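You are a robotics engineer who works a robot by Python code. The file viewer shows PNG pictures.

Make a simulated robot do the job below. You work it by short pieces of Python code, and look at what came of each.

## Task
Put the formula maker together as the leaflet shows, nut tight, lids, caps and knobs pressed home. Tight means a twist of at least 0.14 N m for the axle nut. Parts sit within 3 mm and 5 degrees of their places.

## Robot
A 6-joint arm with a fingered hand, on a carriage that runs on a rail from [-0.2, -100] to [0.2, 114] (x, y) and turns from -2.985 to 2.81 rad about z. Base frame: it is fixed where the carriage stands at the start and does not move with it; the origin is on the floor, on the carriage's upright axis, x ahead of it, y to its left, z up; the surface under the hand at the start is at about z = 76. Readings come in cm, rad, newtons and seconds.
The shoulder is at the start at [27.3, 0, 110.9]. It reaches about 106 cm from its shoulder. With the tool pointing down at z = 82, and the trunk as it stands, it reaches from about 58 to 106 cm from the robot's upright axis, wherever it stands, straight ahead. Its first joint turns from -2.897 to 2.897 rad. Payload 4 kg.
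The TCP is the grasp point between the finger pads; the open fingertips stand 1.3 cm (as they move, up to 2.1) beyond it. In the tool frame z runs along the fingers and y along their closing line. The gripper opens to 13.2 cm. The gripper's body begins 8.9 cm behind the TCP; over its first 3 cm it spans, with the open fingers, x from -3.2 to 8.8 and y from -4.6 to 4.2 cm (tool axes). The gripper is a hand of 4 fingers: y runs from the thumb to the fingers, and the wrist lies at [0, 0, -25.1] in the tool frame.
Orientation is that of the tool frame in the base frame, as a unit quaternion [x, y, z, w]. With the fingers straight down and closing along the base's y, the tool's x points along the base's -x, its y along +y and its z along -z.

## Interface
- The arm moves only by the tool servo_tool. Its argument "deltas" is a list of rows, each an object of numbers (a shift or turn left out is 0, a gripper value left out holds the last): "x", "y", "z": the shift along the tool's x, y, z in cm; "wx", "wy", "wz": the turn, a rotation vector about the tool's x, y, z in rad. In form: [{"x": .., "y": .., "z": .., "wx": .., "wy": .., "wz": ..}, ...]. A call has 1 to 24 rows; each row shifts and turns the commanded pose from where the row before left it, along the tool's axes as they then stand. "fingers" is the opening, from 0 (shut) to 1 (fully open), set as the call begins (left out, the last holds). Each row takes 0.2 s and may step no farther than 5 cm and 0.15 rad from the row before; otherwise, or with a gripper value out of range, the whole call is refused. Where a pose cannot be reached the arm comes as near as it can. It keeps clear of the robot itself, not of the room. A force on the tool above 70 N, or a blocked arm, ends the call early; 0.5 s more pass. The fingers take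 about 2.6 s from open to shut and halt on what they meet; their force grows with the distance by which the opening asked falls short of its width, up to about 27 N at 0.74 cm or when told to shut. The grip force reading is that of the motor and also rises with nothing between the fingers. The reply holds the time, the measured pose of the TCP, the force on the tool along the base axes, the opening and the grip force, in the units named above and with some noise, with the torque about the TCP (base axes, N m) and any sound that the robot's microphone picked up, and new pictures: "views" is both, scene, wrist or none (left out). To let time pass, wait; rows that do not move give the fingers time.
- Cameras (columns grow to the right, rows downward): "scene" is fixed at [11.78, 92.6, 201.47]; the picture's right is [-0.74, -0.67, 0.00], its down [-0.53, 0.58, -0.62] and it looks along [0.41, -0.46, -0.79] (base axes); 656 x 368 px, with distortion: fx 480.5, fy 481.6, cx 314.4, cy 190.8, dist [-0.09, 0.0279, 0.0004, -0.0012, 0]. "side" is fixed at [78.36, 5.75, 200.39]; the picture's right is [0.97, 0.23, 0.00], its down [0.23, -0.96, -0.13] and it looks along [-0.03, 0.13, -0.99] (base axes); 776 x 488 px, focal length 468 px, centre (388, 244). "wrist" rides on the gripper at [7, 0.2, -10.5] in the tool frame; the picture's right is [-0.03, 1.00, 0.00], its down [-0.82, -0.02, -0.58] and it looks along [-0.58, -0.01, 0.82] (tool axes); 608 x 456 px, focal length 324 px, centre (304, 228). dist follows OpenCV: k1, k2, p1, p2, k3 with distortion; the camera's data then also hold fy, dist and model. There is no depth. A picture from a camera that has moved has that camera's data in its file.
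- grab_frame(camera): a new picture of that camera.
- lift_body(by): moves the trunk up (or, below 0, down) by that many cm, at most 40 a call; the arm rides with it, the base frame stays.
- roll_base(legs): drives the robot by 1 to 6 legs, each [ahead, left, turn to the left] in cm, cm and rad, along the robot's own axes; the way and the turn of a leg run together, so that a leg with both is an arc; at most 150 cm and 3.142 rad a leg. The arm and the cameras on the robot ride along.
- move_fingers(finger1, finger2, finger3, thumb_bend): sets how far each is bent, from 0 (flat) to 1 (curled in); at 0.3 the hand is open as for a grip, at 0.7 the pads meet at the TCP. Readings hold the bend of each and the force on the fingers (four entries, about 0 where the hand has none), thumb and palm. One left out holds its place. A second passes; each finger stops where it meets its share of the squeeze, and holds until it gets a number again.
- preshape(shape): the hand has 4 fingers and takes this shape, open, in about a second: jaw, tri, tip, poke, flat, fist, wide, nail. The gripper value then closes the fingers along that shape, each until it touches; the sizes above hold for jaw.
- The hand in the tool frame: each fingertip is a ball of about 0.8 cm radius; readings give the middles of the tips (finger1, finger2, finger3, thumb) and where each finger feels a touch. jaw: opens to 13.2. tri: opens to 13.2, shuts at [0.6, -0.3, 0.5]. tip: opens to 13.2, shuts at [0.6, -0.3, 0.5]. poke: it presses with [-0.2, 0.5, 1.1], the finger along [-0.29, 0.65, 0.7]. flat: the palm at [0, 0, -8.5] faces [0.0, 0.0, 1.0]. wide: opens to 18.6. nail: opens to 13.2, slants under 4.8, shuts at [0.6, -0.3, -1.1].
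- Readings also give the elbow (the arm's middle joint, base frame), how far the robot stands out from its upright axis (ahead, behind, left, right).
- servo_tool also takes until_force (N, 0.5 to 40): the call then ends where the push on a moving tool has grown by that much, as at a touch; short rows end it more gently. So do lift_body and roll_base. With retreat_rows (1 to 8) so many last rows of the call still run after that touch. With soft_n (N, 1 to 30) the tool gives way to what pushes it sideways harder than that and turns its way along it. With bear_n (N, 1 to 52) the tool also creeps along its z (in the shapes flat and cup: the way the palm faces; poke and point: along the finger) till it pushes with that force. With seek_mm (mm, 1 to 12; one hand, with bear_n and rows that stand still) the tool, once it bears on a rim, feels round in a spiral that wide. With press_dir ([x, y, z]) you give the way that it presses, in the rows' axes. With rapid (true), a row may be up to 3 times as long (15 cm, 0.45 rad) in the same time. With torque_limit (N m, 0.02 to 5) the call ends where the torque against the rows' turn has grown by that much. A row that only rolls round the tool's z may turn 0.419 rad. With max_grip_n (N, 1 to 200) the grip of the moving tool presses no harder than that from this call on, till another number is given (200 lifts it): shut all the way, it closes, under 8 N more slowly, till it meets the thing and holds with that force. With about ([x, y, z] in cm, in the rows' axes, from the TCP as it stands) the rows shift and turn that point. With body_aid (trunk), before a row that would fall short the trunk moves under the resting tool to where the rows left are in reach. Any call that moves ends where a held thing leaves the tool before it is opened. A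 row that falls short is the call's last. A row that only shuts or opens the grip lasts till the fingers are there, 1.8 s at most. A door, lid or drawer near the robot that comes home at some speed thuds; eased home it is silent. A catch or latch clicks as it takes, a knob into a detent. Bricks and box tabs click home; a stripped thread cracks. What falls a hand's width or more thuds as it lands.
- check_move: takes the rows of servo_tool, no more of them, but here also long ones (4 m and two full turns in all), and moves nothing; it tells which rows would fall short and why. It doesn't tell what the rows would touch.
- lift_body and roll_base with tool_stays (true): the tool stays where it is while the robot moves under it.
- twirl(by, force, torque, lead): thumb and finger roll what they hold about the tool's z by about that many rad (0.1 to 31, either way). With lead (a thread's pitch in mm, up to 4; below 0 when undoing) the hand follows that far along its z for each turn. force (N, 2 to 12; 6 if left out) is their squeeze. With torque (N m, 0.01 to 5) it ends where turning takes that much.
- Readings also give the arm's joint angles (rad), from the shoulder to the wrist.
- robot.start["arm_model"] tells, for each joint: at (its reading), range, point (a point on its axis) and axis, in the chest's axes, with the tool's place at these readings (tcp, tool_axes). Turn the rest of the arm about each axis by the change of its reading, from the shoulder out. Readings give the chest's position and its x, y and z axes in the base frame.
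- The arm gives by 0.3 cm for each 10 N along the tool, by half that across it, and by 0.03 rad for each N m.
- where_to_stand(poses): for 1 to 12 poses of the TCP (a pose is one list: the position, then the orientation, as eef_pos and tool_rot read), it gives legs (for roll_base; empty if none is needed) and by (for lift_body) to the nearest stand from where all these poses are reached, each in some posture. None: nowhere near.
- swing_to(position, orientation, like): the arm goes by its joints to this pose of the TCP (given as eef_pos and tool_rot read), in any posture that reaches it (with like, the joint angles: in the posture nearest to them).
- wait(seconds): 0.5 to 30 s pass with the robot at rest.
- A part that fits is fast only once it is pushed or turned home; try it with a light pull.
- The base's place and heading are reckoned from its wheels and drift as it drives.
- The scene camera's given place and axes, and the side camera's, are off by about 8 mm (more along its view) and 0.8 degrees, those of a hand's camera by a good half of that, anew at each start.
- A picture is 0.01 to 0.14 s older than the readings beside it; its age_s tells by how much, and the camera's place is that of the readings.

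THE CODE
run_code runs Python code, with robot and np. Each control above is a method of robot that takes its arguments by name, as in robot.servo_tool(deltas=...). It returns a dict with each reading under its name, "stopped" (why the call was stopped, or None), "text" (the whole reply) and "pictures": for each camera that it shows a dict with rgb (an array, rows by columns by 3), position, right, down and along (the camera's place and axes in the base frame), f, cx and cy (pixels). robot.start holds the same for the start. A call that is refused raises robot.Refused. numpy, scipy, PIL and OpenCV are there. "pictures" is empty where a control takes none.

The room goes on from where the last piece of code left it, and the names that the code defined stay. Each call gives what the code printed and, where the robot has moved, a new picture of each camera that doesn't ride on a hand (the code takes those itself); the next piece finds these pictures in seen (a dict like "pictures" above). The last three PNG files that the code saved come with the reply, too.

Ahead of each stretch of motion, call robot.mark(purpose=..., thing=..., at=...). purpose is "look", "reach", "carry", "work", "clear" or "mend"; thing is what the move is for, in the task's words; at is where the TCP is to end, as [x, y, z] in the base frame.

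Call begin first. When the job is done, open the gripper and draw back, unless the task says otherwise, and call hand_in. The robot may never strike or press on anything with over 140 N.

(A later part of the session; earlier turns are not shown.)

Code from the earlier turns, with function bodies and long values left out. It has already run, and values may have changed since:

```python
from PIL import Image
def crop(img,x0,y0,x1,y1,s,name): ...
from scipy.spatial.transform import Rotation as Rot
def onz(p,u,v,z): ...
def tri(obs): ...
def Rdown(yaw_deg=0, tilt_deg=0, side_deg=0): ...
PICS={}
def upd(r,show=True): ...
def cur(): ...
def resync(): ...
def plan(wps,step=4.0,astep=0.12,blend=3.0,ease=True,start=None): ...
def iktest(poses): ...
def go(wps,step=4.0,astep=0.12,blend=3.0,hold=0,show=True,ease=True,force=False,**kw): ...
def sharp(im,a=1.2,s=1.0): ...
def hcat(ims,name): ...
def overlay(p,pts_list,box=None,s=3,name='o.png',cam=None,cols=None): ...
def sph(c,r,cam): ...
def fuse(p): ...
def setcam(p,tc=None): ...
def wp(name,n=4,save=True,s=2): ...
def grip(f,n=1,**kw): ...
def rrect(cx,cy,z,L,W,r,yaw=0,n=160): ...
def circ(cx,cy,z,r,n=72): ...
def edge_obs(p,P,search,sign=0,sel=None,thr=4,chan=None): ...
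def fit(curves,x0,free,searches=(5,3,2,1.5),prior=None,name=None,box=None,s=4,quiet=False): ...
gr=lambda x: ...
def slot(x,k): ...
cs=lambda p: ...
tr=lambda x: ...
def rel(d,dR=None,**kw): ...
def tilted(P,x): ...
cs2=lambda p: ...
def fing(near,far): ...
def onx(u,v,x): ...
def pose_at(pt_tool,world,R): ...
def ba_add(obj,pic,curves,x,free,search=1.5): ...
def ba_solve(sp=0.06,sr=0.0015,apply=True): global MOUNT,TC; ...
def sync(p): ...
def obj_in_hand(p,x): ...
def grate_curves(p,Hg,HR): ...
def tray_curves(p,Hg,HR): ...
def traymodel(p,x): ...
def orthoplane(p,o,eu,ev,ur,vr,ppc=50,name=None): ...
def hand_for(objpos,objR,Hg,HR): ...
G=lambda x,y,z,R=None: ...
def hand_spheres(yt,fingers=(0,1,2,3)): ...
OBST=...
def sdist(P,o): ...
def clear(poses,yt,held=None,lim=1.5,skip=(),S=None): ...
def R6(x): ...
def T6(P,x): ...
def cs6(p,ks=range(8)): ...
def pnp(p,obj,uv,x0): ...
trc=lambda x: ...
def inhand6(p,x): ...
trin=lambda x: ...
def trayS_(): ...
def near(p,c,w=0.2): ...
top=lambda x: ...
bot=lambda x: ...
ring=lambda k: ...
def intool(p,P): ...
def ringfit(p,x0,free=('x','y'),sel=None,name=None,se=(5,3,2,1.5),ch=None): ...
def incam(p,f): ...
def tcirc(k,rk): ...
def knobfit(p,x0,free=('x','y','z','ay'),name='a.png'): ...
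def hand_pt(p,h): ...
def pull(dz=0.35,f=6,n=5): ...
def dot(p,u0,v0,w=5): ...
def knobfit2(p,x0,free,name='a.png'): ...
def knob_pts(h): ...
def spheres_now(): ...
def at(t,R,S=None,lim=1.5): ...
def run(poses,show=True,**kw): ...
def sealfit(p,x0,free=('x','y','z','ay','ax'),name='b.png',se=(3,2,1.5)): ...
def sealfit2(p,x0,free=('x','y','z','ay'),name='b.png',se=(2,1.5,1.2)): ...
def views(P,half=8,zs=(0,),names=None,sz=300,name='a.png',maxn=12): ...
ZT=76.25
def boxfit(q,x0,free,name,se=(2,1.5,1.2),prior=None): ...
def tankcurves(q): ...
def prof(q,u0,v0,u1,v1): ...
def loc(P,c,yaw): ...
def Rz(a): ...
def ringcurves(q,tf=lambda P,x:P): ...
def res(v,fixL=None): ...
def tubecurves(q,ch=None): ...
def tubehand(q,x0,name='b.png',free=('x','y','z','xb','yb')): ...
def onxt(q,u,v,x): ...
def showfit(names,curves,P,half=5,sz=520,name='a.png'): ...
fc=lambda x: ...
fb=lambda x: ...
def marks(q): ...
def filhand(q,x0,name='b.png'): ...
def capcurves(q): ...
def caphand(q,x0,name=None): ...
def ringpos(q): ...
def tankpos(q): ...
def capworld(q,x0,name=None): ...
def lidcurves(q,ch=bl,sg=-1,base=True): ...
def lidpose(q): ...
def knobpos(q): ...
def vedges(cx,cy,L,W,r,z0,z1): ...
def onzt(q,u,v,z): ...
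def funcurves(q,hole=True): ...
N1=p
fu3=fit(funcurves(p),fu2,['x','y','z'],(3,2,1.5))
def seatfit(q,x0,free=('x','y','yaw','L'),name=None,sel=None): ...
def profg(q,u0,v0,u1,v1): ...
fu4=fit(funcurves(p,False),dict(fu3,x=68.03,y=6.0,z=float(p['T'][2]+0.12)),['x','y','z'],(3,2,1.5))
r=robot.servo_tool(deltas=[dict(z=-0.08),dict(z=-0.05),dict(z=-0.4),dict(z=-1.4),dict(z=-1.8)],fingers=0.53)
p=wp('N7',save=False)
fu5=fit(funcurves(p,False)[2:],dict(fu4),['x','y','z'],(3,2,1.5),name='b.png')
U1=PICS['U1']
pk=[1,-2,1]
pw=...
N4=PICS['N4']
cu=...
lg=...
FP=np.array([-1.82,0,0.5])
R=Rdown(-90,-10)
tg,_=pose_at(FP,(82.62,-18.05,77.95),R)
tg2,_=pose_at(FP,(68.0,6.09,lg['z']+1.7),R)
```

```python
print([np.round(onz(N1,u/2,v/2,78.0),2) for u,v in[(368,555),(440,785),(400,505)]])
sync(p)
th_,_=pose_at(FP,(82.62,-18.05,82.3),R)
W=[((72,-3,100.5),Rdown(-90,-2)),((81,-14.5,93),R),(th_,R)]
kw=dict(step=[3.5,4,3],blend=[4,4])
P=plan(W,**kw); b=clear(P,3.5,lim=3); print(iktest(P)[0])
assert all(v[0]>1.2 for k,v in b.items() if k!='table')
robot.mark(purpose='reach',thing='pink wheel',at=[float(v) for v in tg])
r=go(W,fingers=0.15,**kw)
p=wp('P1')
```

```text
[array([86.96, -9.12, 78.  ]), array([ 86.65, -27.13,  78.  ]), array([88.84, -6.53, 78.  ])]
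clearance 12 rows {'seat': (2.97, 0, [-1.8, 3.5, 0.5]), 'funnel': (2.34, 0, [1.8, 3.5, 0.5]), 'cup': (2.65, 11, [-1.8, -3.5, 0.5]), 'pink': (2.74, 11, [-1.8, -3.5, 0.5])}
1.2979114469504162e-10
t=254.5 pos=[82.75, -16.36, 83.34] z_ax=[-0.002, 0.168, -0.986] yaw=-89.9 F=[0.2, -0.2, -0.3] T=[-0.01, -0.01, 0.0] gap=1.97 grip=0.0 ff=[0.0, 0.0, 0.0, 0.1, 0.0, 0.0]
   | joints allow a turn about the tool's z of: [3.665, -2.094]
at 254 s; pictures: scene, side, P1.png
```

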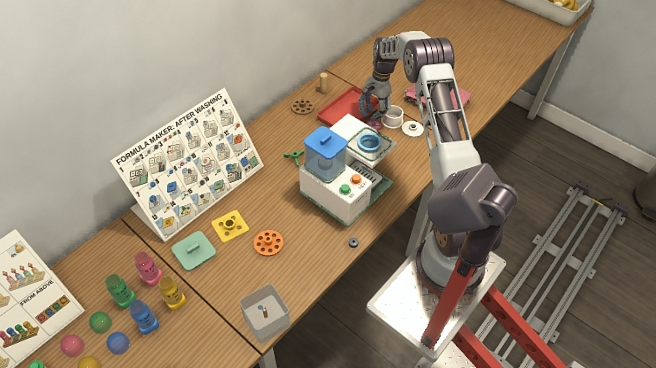

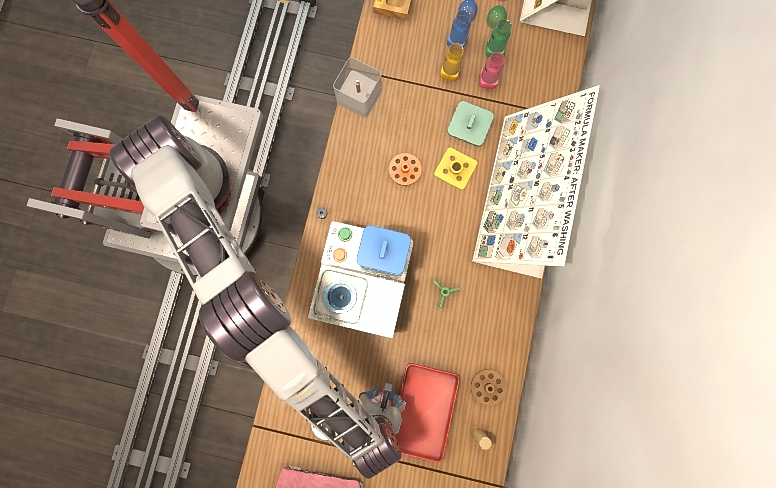

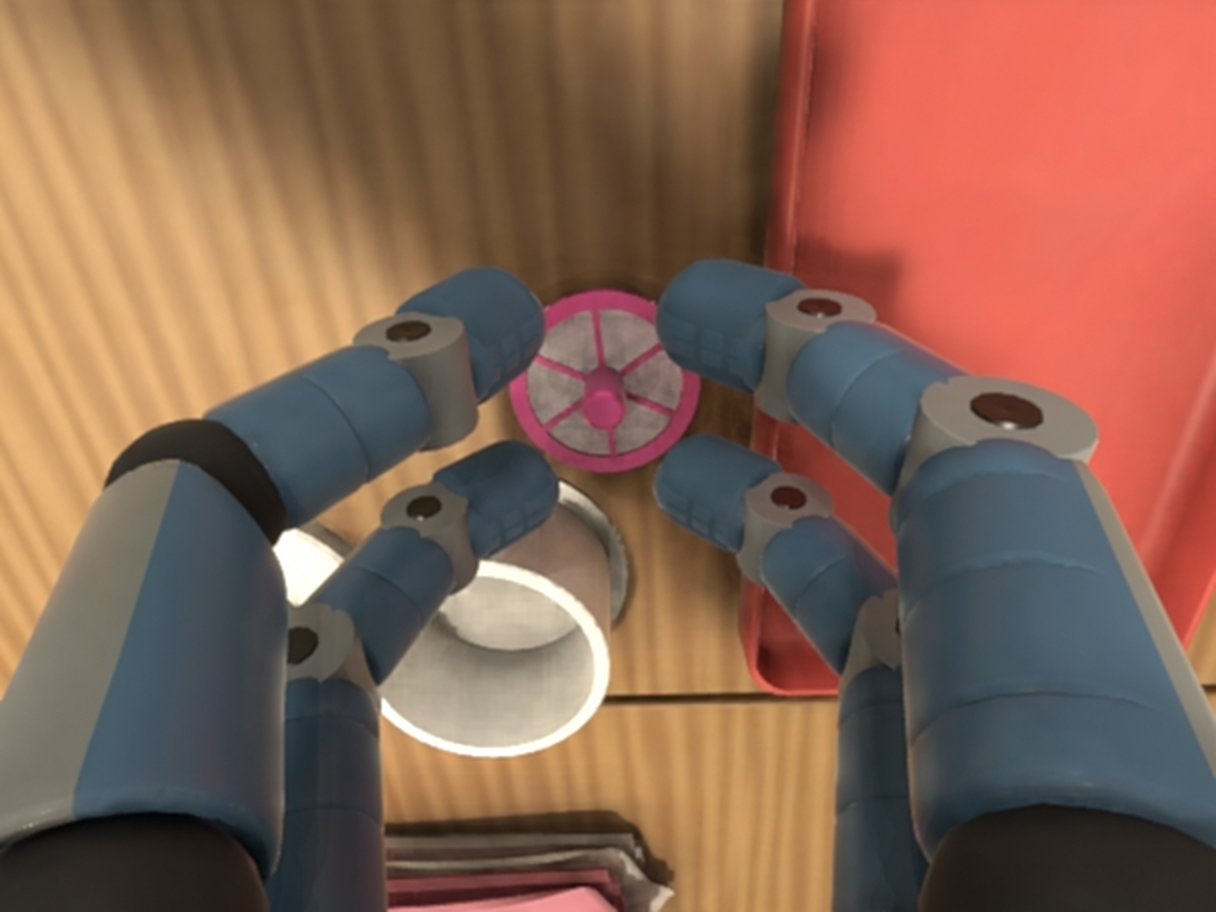

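```python
OBST['redtray']=('b',(86.6,101),(-28,-5),(76.27,78.1))
def pinkfit(q,x0,free=('x','y'),name=None,zb=ZT):
    return fit([dict(p=q,f=lambda x:circ(x['x'],x['y'],x['z'],x['r']),chan=pk,sign=-1,sel=near(q,-1,-0.3),thr=5),
                dict(p=q,f=lambda x:circ(x['x'],x['y'],x['z']-0.25,x['r']),chan=pk,sign=-1,sel=near(q,1,0.5),thr=5),
                dict(p=q,f=lambda x:circ(x['x'],x['y'],x['z'],x['ri']),chan=pk,sign=1,thr=5)],x0,list(free),(4,3,2,1.5),name=name)
pw=pinkfit(p,dict(x=82.62,y=-18.05,z=ZT+0.25,r=2.75,ri=2.25),('x','y','r','ri'),'b.png')
st=fit([dict(p=p,f=lambda x:circ(pw['x'],pw['y'],x['z'],x['r'],36),chan=pk,sign=-1,sel=near(p,-1,0.0),thr=3)],dict(z=78.45,r=0.55),['z','r'],(3,2,1.5))
sync(p)
tg,_=pose_at(FP,(pw['x'],pw['y'],78.0),R)
r=go([(tg,R)],step=1.7)
p=wp('P2',save=False)
pw2=pinkfit(p,pw,('x','y'),'b.png'); print(intool(p,(pw2['x'],pw2['y'],77.92)),r['fingertips'])
st=fit([dict(p=p,f=lambda x:circ(pw2['x'],pw2['y'],x['z'],x['r'],36),chan=pk,sign=-1,sel=near(p,-1,0.0),thr=3)],dict(z=78.45,r=0.55),['z','r'],(3,2,1.5),name='a.png')
```

```text
{'x': 82.611, 'y': -18.013, 'r': 2.804, 'ri': 2.279} n [39, 15, 59] med 0.17
{'z': 78.305, 'r': 0.58} n [18] med 0.14
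t=255.7 pos=[82.66, -16.28, 78.57] z_ax=[0.003, 0.172, -0.985] yaw=-90.4 F=[-0.9, -0.2, -0.7] T=[0.01, 0.01, 0.01] gap=1.97 grip=0.1 ff=[0.0, 0.1, 0.1, 0.0, 0.1, 0.1]
   | joints allow a turn about the tool's z of: [3.665, -2.094]
{'x': 82.635, 'y': -18.002} n [22, 16, 45] med 0.28
[-1.78 -0.01  0.39] [[1.81, 1.82, 0.48], [-1.9, 1.82, 0.52], [-1.82, -1.79, 0.51], [1.91, -1.76, 0.49]]
{'z': 78.387, 'r': 0.563} n [18] med 0.11
at 256 s; pictures: scene, side, b.png, a.png
```

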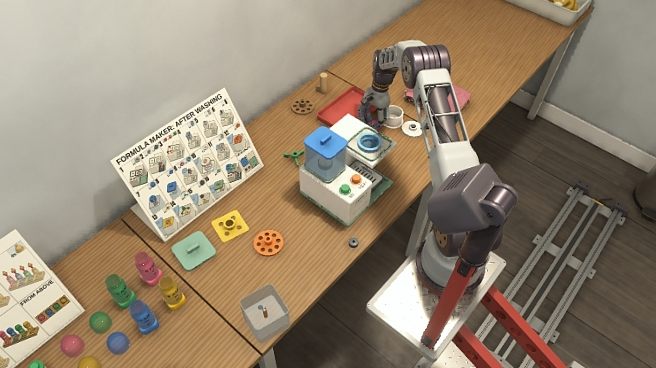

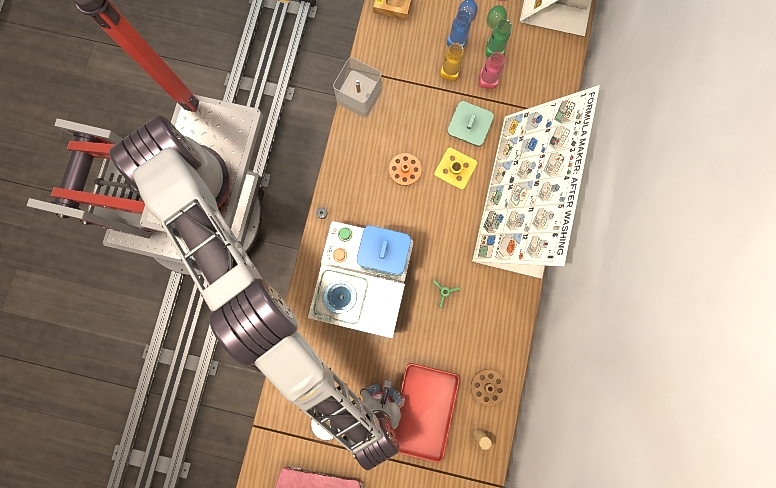

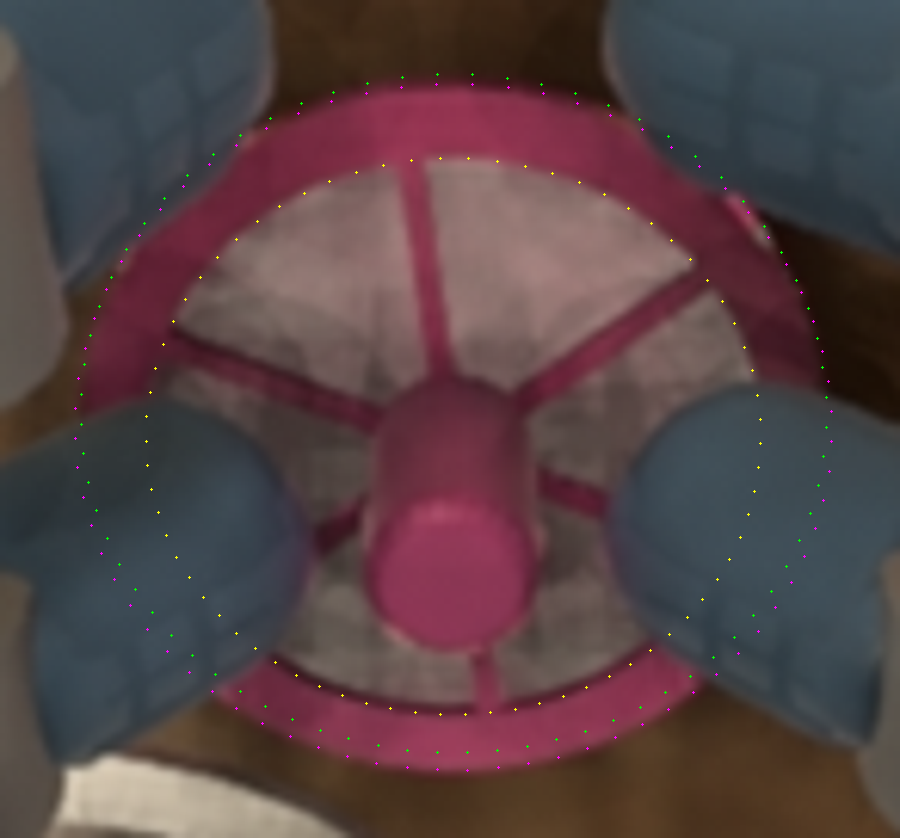

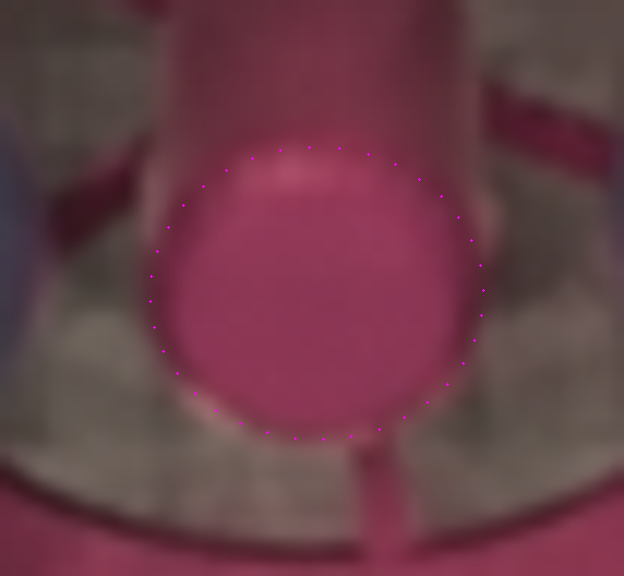

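```python
r=robot.servo_tool(deltas=[dict(x=0.04)]+[{}]*6,fingers=0.0,max_grip_n=7); upd(r); resync()
print(r['fingertips'],r['touch']); p=wp('P3',save=False)
pw3=pinkfit(p,pw2,('x','y'),'b.png'); Hp=intool(p,(pw3['x'],pw3['y'],ZT+0.25)); print(Hp)
```

```text
t=257.8 pos=[82.57, -16.21, 78.65] z_ax=[0.003, 0.172, -0.985] yaw=-90.4 F=[0.9, 0.7, 0.2] T=[-0.02, -0.04, 0.0] gap=0.25 grip=7.0 ff=[0.0, 7.5, 7.4, 0.1, 0.0, 0.1]
   | mean force: [-0.12, 0.05, 0.1] | touch: [-, [-1.85, 0.64, 0.55], [-1.93, -0.58, 0.5], -] | joints allow a turn about the tool's z of: [3.665, -2.094]
[[1.79, 0.58, 0.58], [-1.83, 1.15, 0.64], [-1.77, -1.18, 0.45], [1.89, -0.66, 0.37]] [None, [-1.85, 0.64, 0.55], [-1.93, -0.58, 0.5], None]
{'x': 82.489, 'y': -18.107} n [18, 0, 16] med 0.32
[-2.19 -0.04  1.83]
at 258 s; pictures: scene, side, b.png
```

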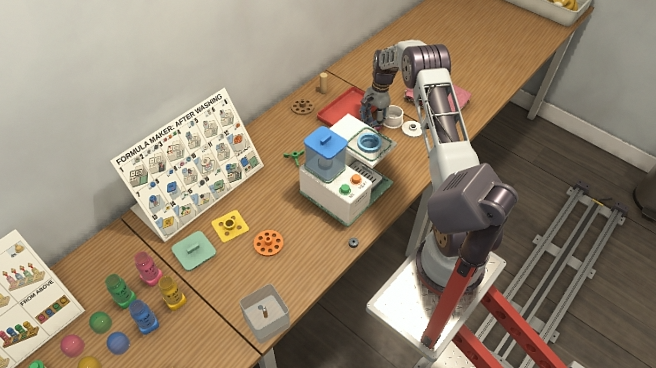

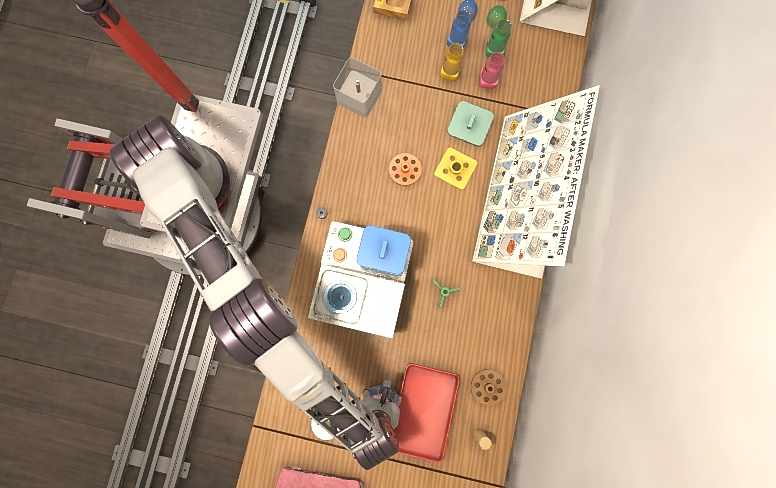

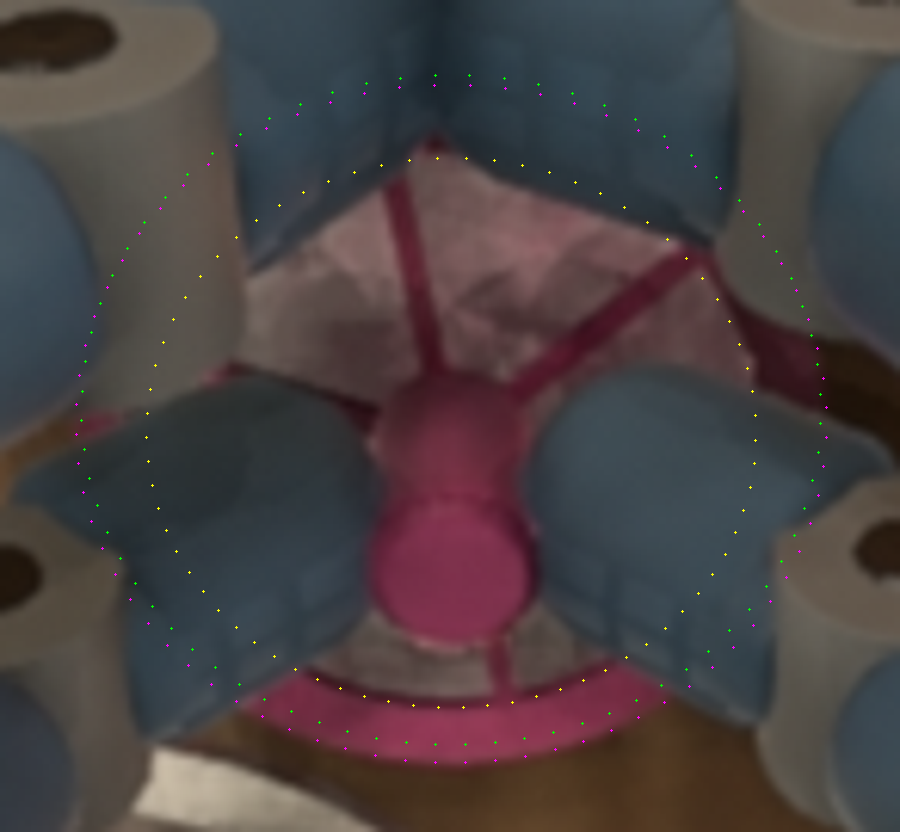

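```python
OBST.pop('pink',None); P3=p
sync(p); t0,R0=cur()
HRp=p['Q'].T.copy()
tp,_=pose_at(Hp,(68.0,6.09,98.3),R)
held=np.array([[*(Hp+HRp@np.array([2.6*np.cos(a),2.6*np.sin(a),0])),0.25] for a in np.arange(8)*np.pi/4])
W=[(t0+[0,0.3,7],R),((79,-11,99),R),((70,4,102.5),R),(tp,R)]
kw=dict(step=[3,4,4,2.2],blend=[3,5,2.5])
P=plan(W,**kw); b=clear(P,[0.6,1.2,1.2,0.6],held=held,lim=3); print(iktest(P)[0],tp)
assert all(v[0]>1.2 for k,v in b.items() if k not in('table','cupfoot'))
robot.mark(purpose='carry',thing='pink wheel',at=[68.0,7.9,97.6])
r=go(W,**kw)
print(r['fingertips'],r['touch'])
p=wp('P4')
```

```text
clearance 14 rows {'table': (0.69, 0, [-2.2, 2.6, 1.8]), 'cup': (1.24, 0, [-4.0, -1.9, 1.5]), 'redtray': (1.26, 0, [-2.2, 2.6, 1.8]), 'cupfoot': (1.22, 0, [-4.0, -1.9, 1.5]), 'funnel': (1.49, 13, [-2.2, 2.6, 1.8]), 'seat': (2.14, 13, [-2.2, 2.6, 1.8]), 'head': (2.84, 13, [-2.2, 2.6, 1.8]), 'tank': (2.88, 13, [1.8, 1.3, 0.0])}
3.0852063276968947e-11 [ 68.04   7.92 100.48]
t=261.0 pos=[67.83, 7.7, 100.57] z_ax=[-0.001, 0.179, -0.984] yaw=-90.0 F=[-0.3, 0.8, 0.1] T=[0.0, -0.03, 0.0] gap=0.24 grip=6.8 ff=[0.0, 7.4, 7.4, 0.0, 0.0, 0.0]
   | touch: [-, [-1.8, 0.62, 0.6], [-1.91, -0.61, 0.49], -] | joints allow a turn about the tool's z of: [3.491, -2.269]
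[[1.79, 0.58, 0.58], [-1.83, 1.15, 0.64], [-1.77, -1.18, 0.45], [1.89, -0.66, 0.37]] [None, [-1.8, 0.62, 0.6], [-1.91, -0.61, 0.49], None]
at 261 s; pictures: scene, side, P4.png
```

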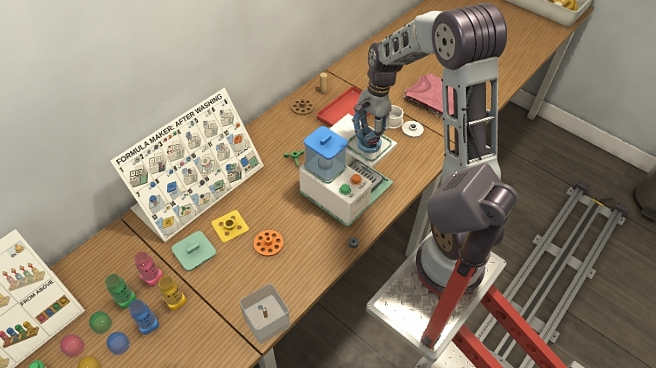

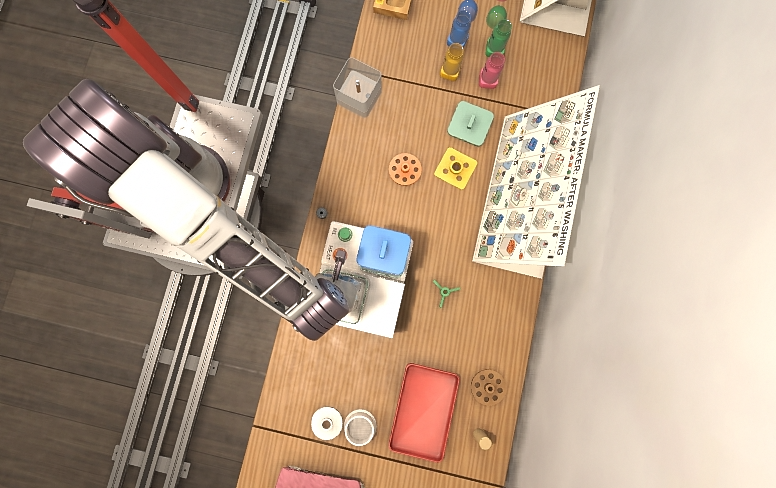

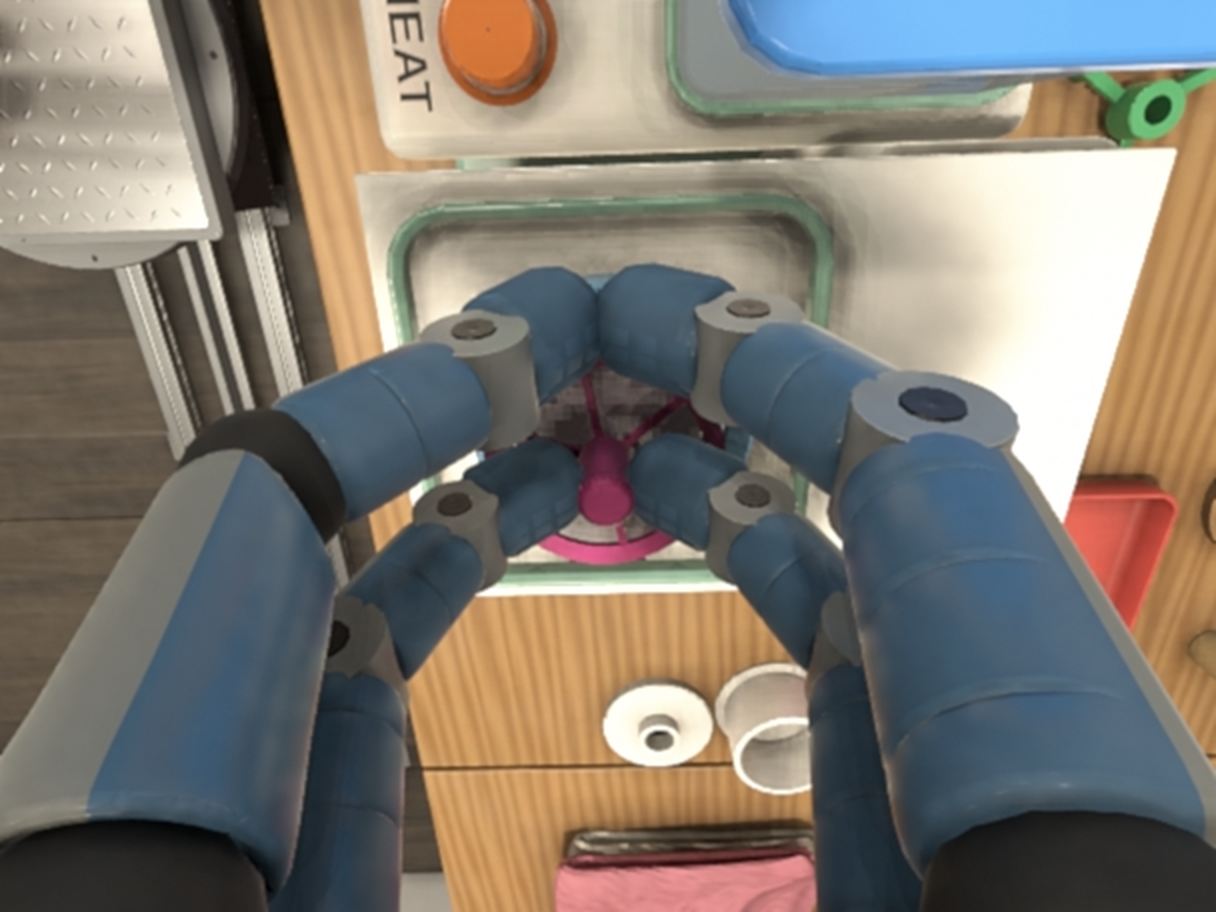

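```python
def seatpos(q,name=None,x0=None,free=('x','y')):
    def sides(P,x):
        u=np.abs(P[:,0]-x['x']); v=np.abs(P[:,1]-x['y']); return (u<3.6)|(v<3.6)
    def vis_out_top(P,x):
        n=np.where((np.abs(P[:,0]-x['x'])>np.abs(P[:,1]-x['y']))[:,None],np.c_[np.sign(P[:,0]-x['x']),0*P[:,0]],np.c_[0*P[:,0],np.sign(P[:,1]-x['y'])])
        return np.sum(n*(q['position'][:2]-P[:,:2]),1)<0
    f=lambda z:(lambda x:rrect(x['x'],x['y'],z,x['L'],x['L'],1.7,x['yaw']))
    return fit([dict(p=q,f=f(95.88),chan=[-1,1,0],sign=-1,thr=1.5,sel=lambda P,x:sides(P,x)&vis_out_top(P,x)),
                dict(p=q,f=f(95.1),chan=[-1,1,0],sign=-1,thr=1.5,sel=lambda P,x:sides(P,x)&~vis_out_top(P,x))],x0 or dict(x=68.02,y=6.07,L=10.8,yaw=0),list(free),(4,3,2,1.5),name=name)
N7=PICS['N7']
s7=seatpos(N7,'a.png',free=('x','y','L','yaw')); s7=seatpos(N7); sn=seatpos(p,'b.png',free=('x','y','L','yaw')); sn=seatpos(p)
print('funnel-seat',fu5['x']-s7['x'],fu5['y']-s7['y'])
print('wheel',hand_pt(p,Hp),Rot.from_matrix(p['Q']@HRp).as_euler('xyz',degrees=True))
prof(P3,303,272,303,286); prof(p,303,272,303,286); prof(P3,303,256,303,268); prof(p,303,256,303,268)
```

```text
{'x': 68.033, 'y': 6.113, 'L': 10.801, 'yaw': -0.24} n [73, 31] med 0.17
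{'x': 68.04, 'y': 6.115} n [73, 31] med 0.24
{'x': 67.988, 'y': 6.021, 'L': 10.76, 'yaw': -0.243} n [52, 31] med 0.17
{'x': 67.974, 'y': 6.011} n [52, 31] med 0.27
funnel-seat -0.03787175566606038 -0.02424964379137684
wheel [67.77  5.91 98.39] [0.35 0.31 0.48]
272:91/50 273:124/74 274:141/83 275:145/84 276:145/83 277:145/83 278:146/85 279:145/84 280:142/84 281:124/72 282:91/45 283:72/30 284:70/29 285:69/28 286:68/28
272:116/68 273:178/114 274:206/131 275:212/133 276:213/132 277:214/133 278:214/134 279:214/134 280:208/132 281:186/126 282:144/105 283:111/91 284:99/90 285:109/104 286:138/136
256:127/76 257:127/76 258:128/76 259:130/78 260:128/76 261:123/74 262:126/82 263:123/88 264:101/74 265:94/72 266:103/80 267:104/80 268:103/80
256:135/81 257:136/81 258:138/82 259:140/83 260:138/82 261:132/78 262:139/91 263:159/120 264:158/127 265:153/126 266:157/130 267:155/128 268:156/128
at 261 s; pictures: a.png, b.png
```

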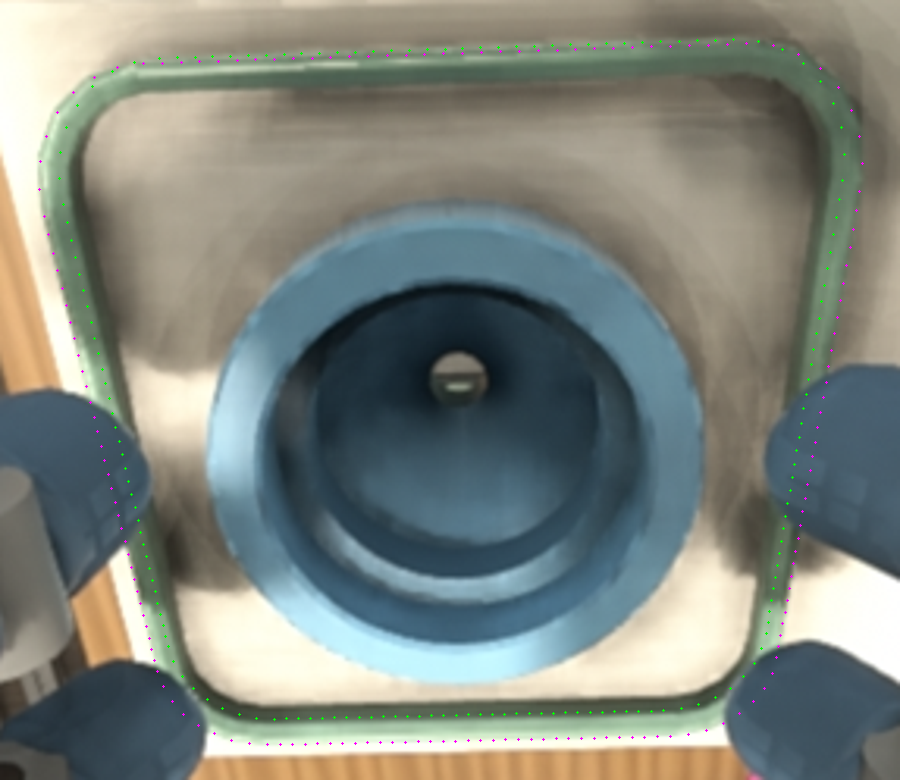

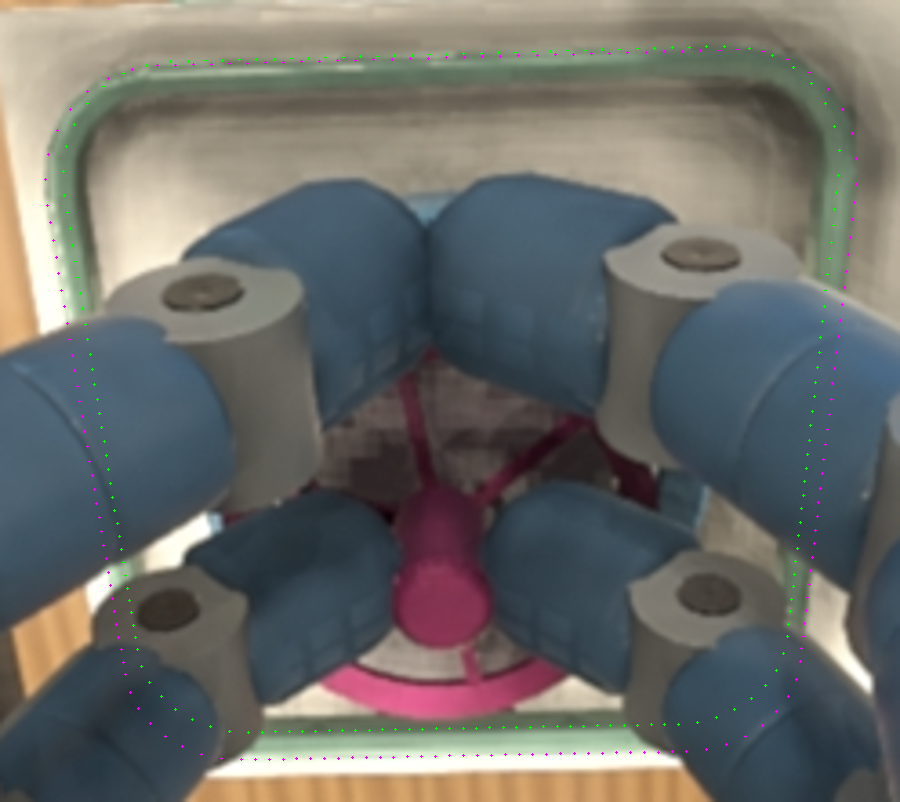

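```python
Hp=np.array([-2.14,-0.02,1.83])
sync(p); t0,R0=cur()
r=go([(t0+[0.17,0.0,-1.3],None)],step=0.7,ease=False)
p=wp('P5',save=False)
sn=seatpos(p); print('wheel',hand_pt(p,Hp))
overlay(p,[circ(sn['x']-0.03,sn['y']-0.03,96.5,3.67),circ(sn['x']-0.03,sn['y']-0.03,96.5,2.86)],(190,110,420,310),5,'a.png')
```

```text
t=261.6 pos=[68.11, 7.86, 99.29] z_ax=[-0.004, 0.179, -0.984] yaw=-89.9 F=[-1.0, 0.5, 0.0] T=[0.0, 0.02, -0.01] gap=0.24 grip=6.4 ff=[0.1, 7.5, 7.4, 0.0, 0.1, 0.1]
   | touch: [-, [-1.79, 0.63, 0.6], [-1.96, -0.55, 0.52], -] | joints allow a turn about the tool's z of: [3.665, -2.269]
{'x': 67.986, 'y': 6.065} n [54, 31] med 0.16
wheel [68.03  6.08 97.11]
at 262 s; pictures: scene, side, a.png
```

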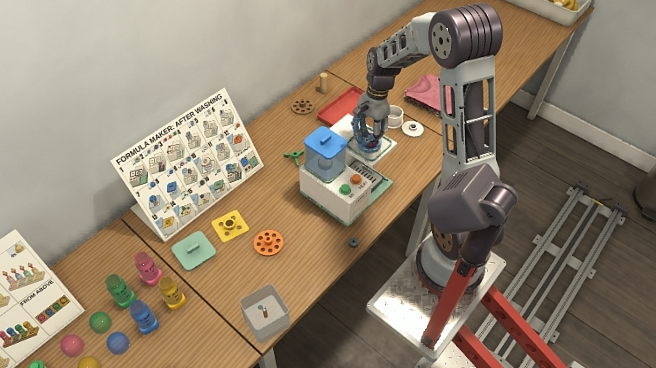

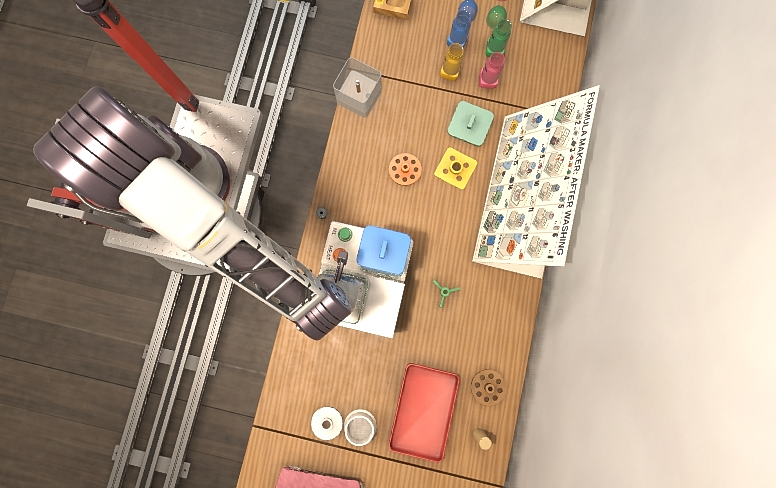

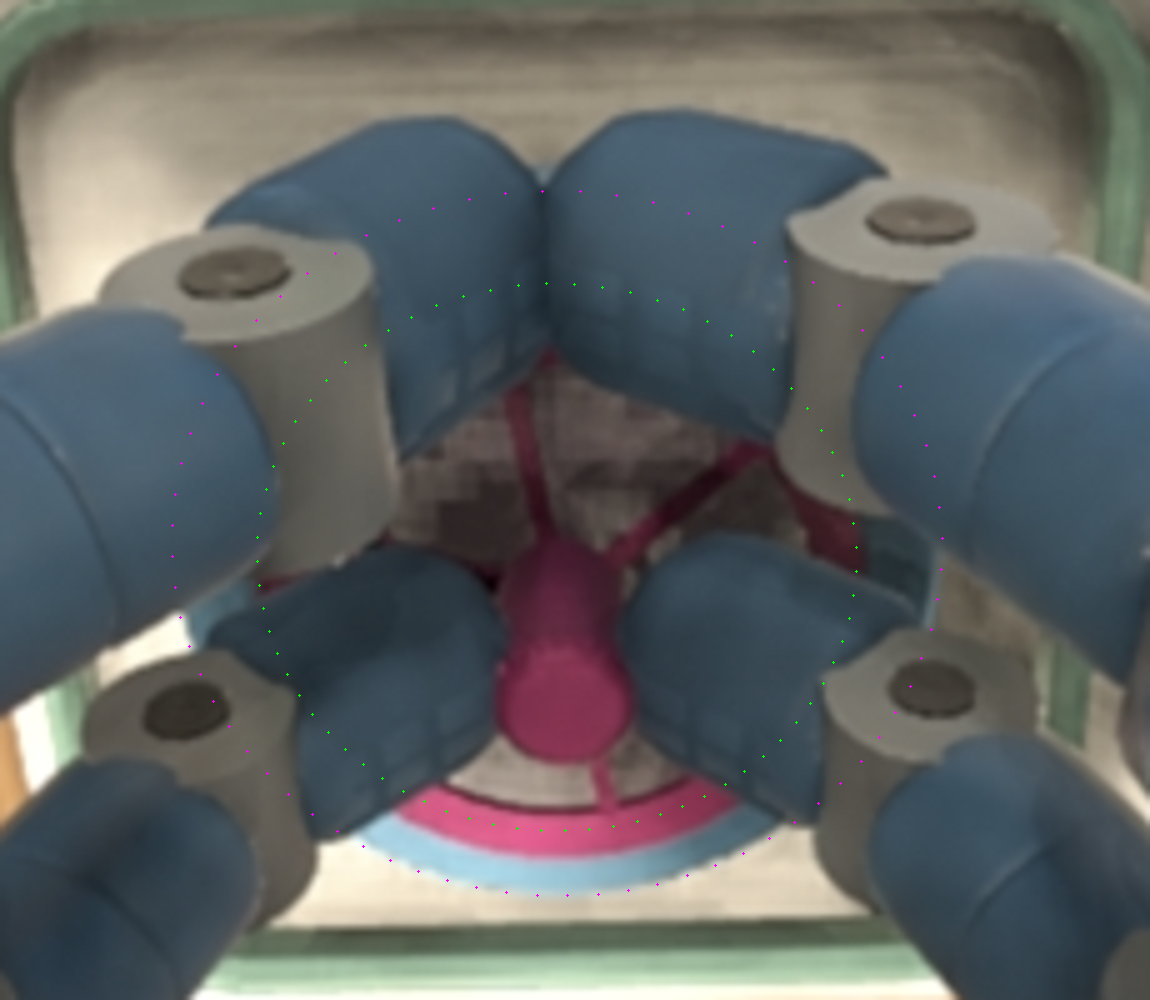

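```python
sync(p); t0,R0=cur()
ps=[(t0+[-0.06,-0.04,-z],R0) for z in(0.2,0.45,0.7,0.95,1.2,1.4,1.55,1.7,1.85,2.0,2.15)]
r=run(ps,until_force=2.0)
p=wp('P6',save=False)
sn=seatpos(p); print('wheel',hand_pt(p,Hp),r['touch'])
overlay(p,[circ(sn['x']-0.03,sn['y']-0.03,96.5,3.67),circ(sn['x']-0.03,sn['y']-0.03,96.5,2.86)],(190,110,420,330),5,'a.png')
```

```text
t=264.2 pos=[68.19, 7.82, 97.55] z_ax=[-0.002, 0.179, -0.984] yaw=-89.9 F=[0.8, 0.5, 0.7] T=[0.02, 0.02, -0.01] gap=0.27 grip=6.9 ff=[0.0, 8.2, 8.3, 0.1, 0.1, 0.1] STOP:stopped in row 10: the force on the tool changed by as much as was asked; the commanded pose now lies on the row's line, as far along as the tool got
   | touch: [-, [-1.86, 0.51, 0.58], [-1.9, -0.62, 0.57], -] | joints allow a turn about the tool's z of: [3.665, -2.269] | stopped in row 10: the force on the tool changed by as much as was asked; the commanded pose now lies on the row's line, as far along as the tool got
{'x': 68.007, 'y': 6.078} n [23, 31] med 0.19
wheel [68.06  5.96 95.41] [None, [-1.86, 0.51, 0.58], [-1.9, -0.62, 0.57], None]
at 264 s; pictures: scene, side, a.png
```

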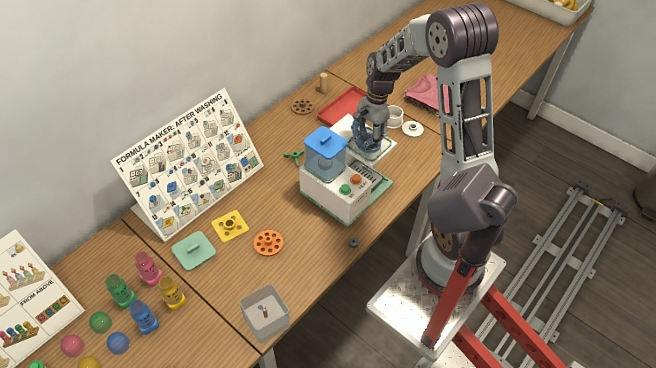

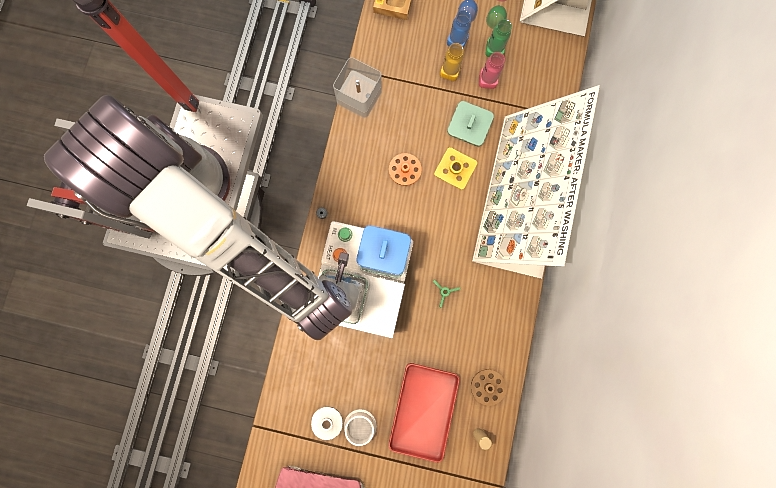

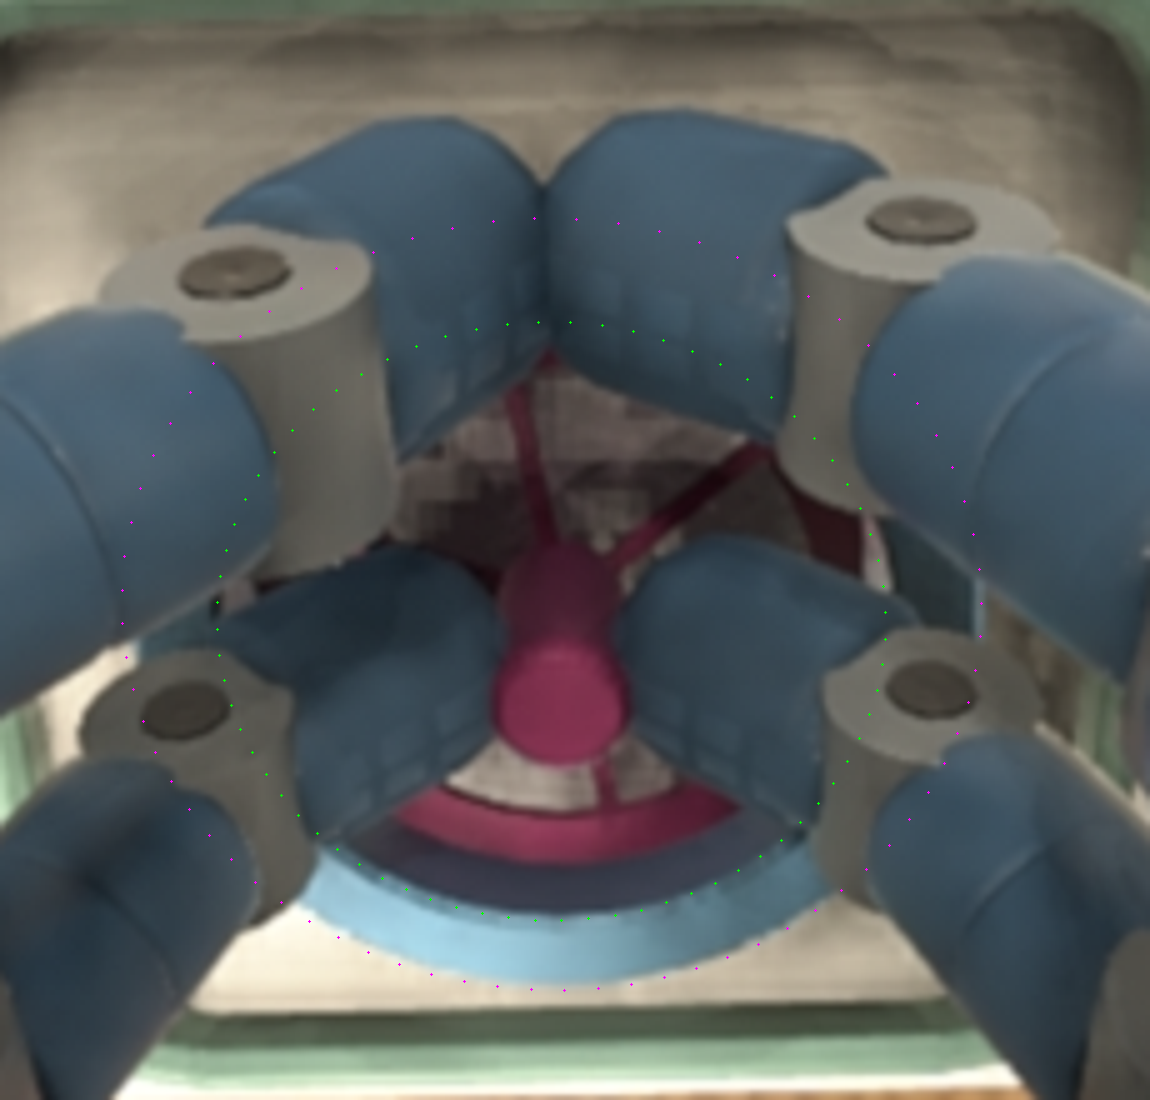

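```python
robot.mark(purpose='clear',thing='pink wheel',at=[68.1,7.8,101.3])
sync(p); t0,R0=cur()
r=run([(t0+[0,0,z],R0) for z in(0.03,0.08,0.5,1.8,3.7)],fingers=0.15)
p=wp('P7',save=False)
pw7=pinkfit(p,dict(pw,x=68.0,y=6.05,z=95.42),('x','y','z'),None); sn=seatpos(p)
a=crop(p['rgb'],200,110,410,300,4,'t.png')
L1=PICS['L1']; b=Image.fromarray(L1['rgb']).crop((266,150,366,290)).rotate(180).resize((700,980),Image.LANCZOS)
hcat([a,b],'a.png')
K1,K3=PICS['K1'],PICS['K3']
showfit(['K1','U1','U3'],[circ(70.5,-26,ZT+0.7,3.9),circ(70.5,-26,ZT,3.9),circ(70.5,-26,78.4,1.35)],(70.5,-26,77),5,560,'b.png')
```

```text
t=266.3 pos=[68.15, 7.65, 101.42] z_ax=[-0.001, 0.179, -0.984] yaw=-90.0 F=[-0.9, -0.5, 0.3] T=[0.02, 0.0, -0.01] gap=2.04 grip=0.0 ff=[0.1, 0.0, 0.0, 0.0, 0.1, 0.0]
   | joints allow a turn about the tool's z of: [3.491, -2.269]
{'x': 68.072, 'y': 5.895, 'z': 95.542} n [30, 2, 65] med 0.19
{'x': 68.002, 'y': 6.009} n [50, 31] med 0.21
at 266 s; pictures: scene, side, t.png, a.png, b.png
```

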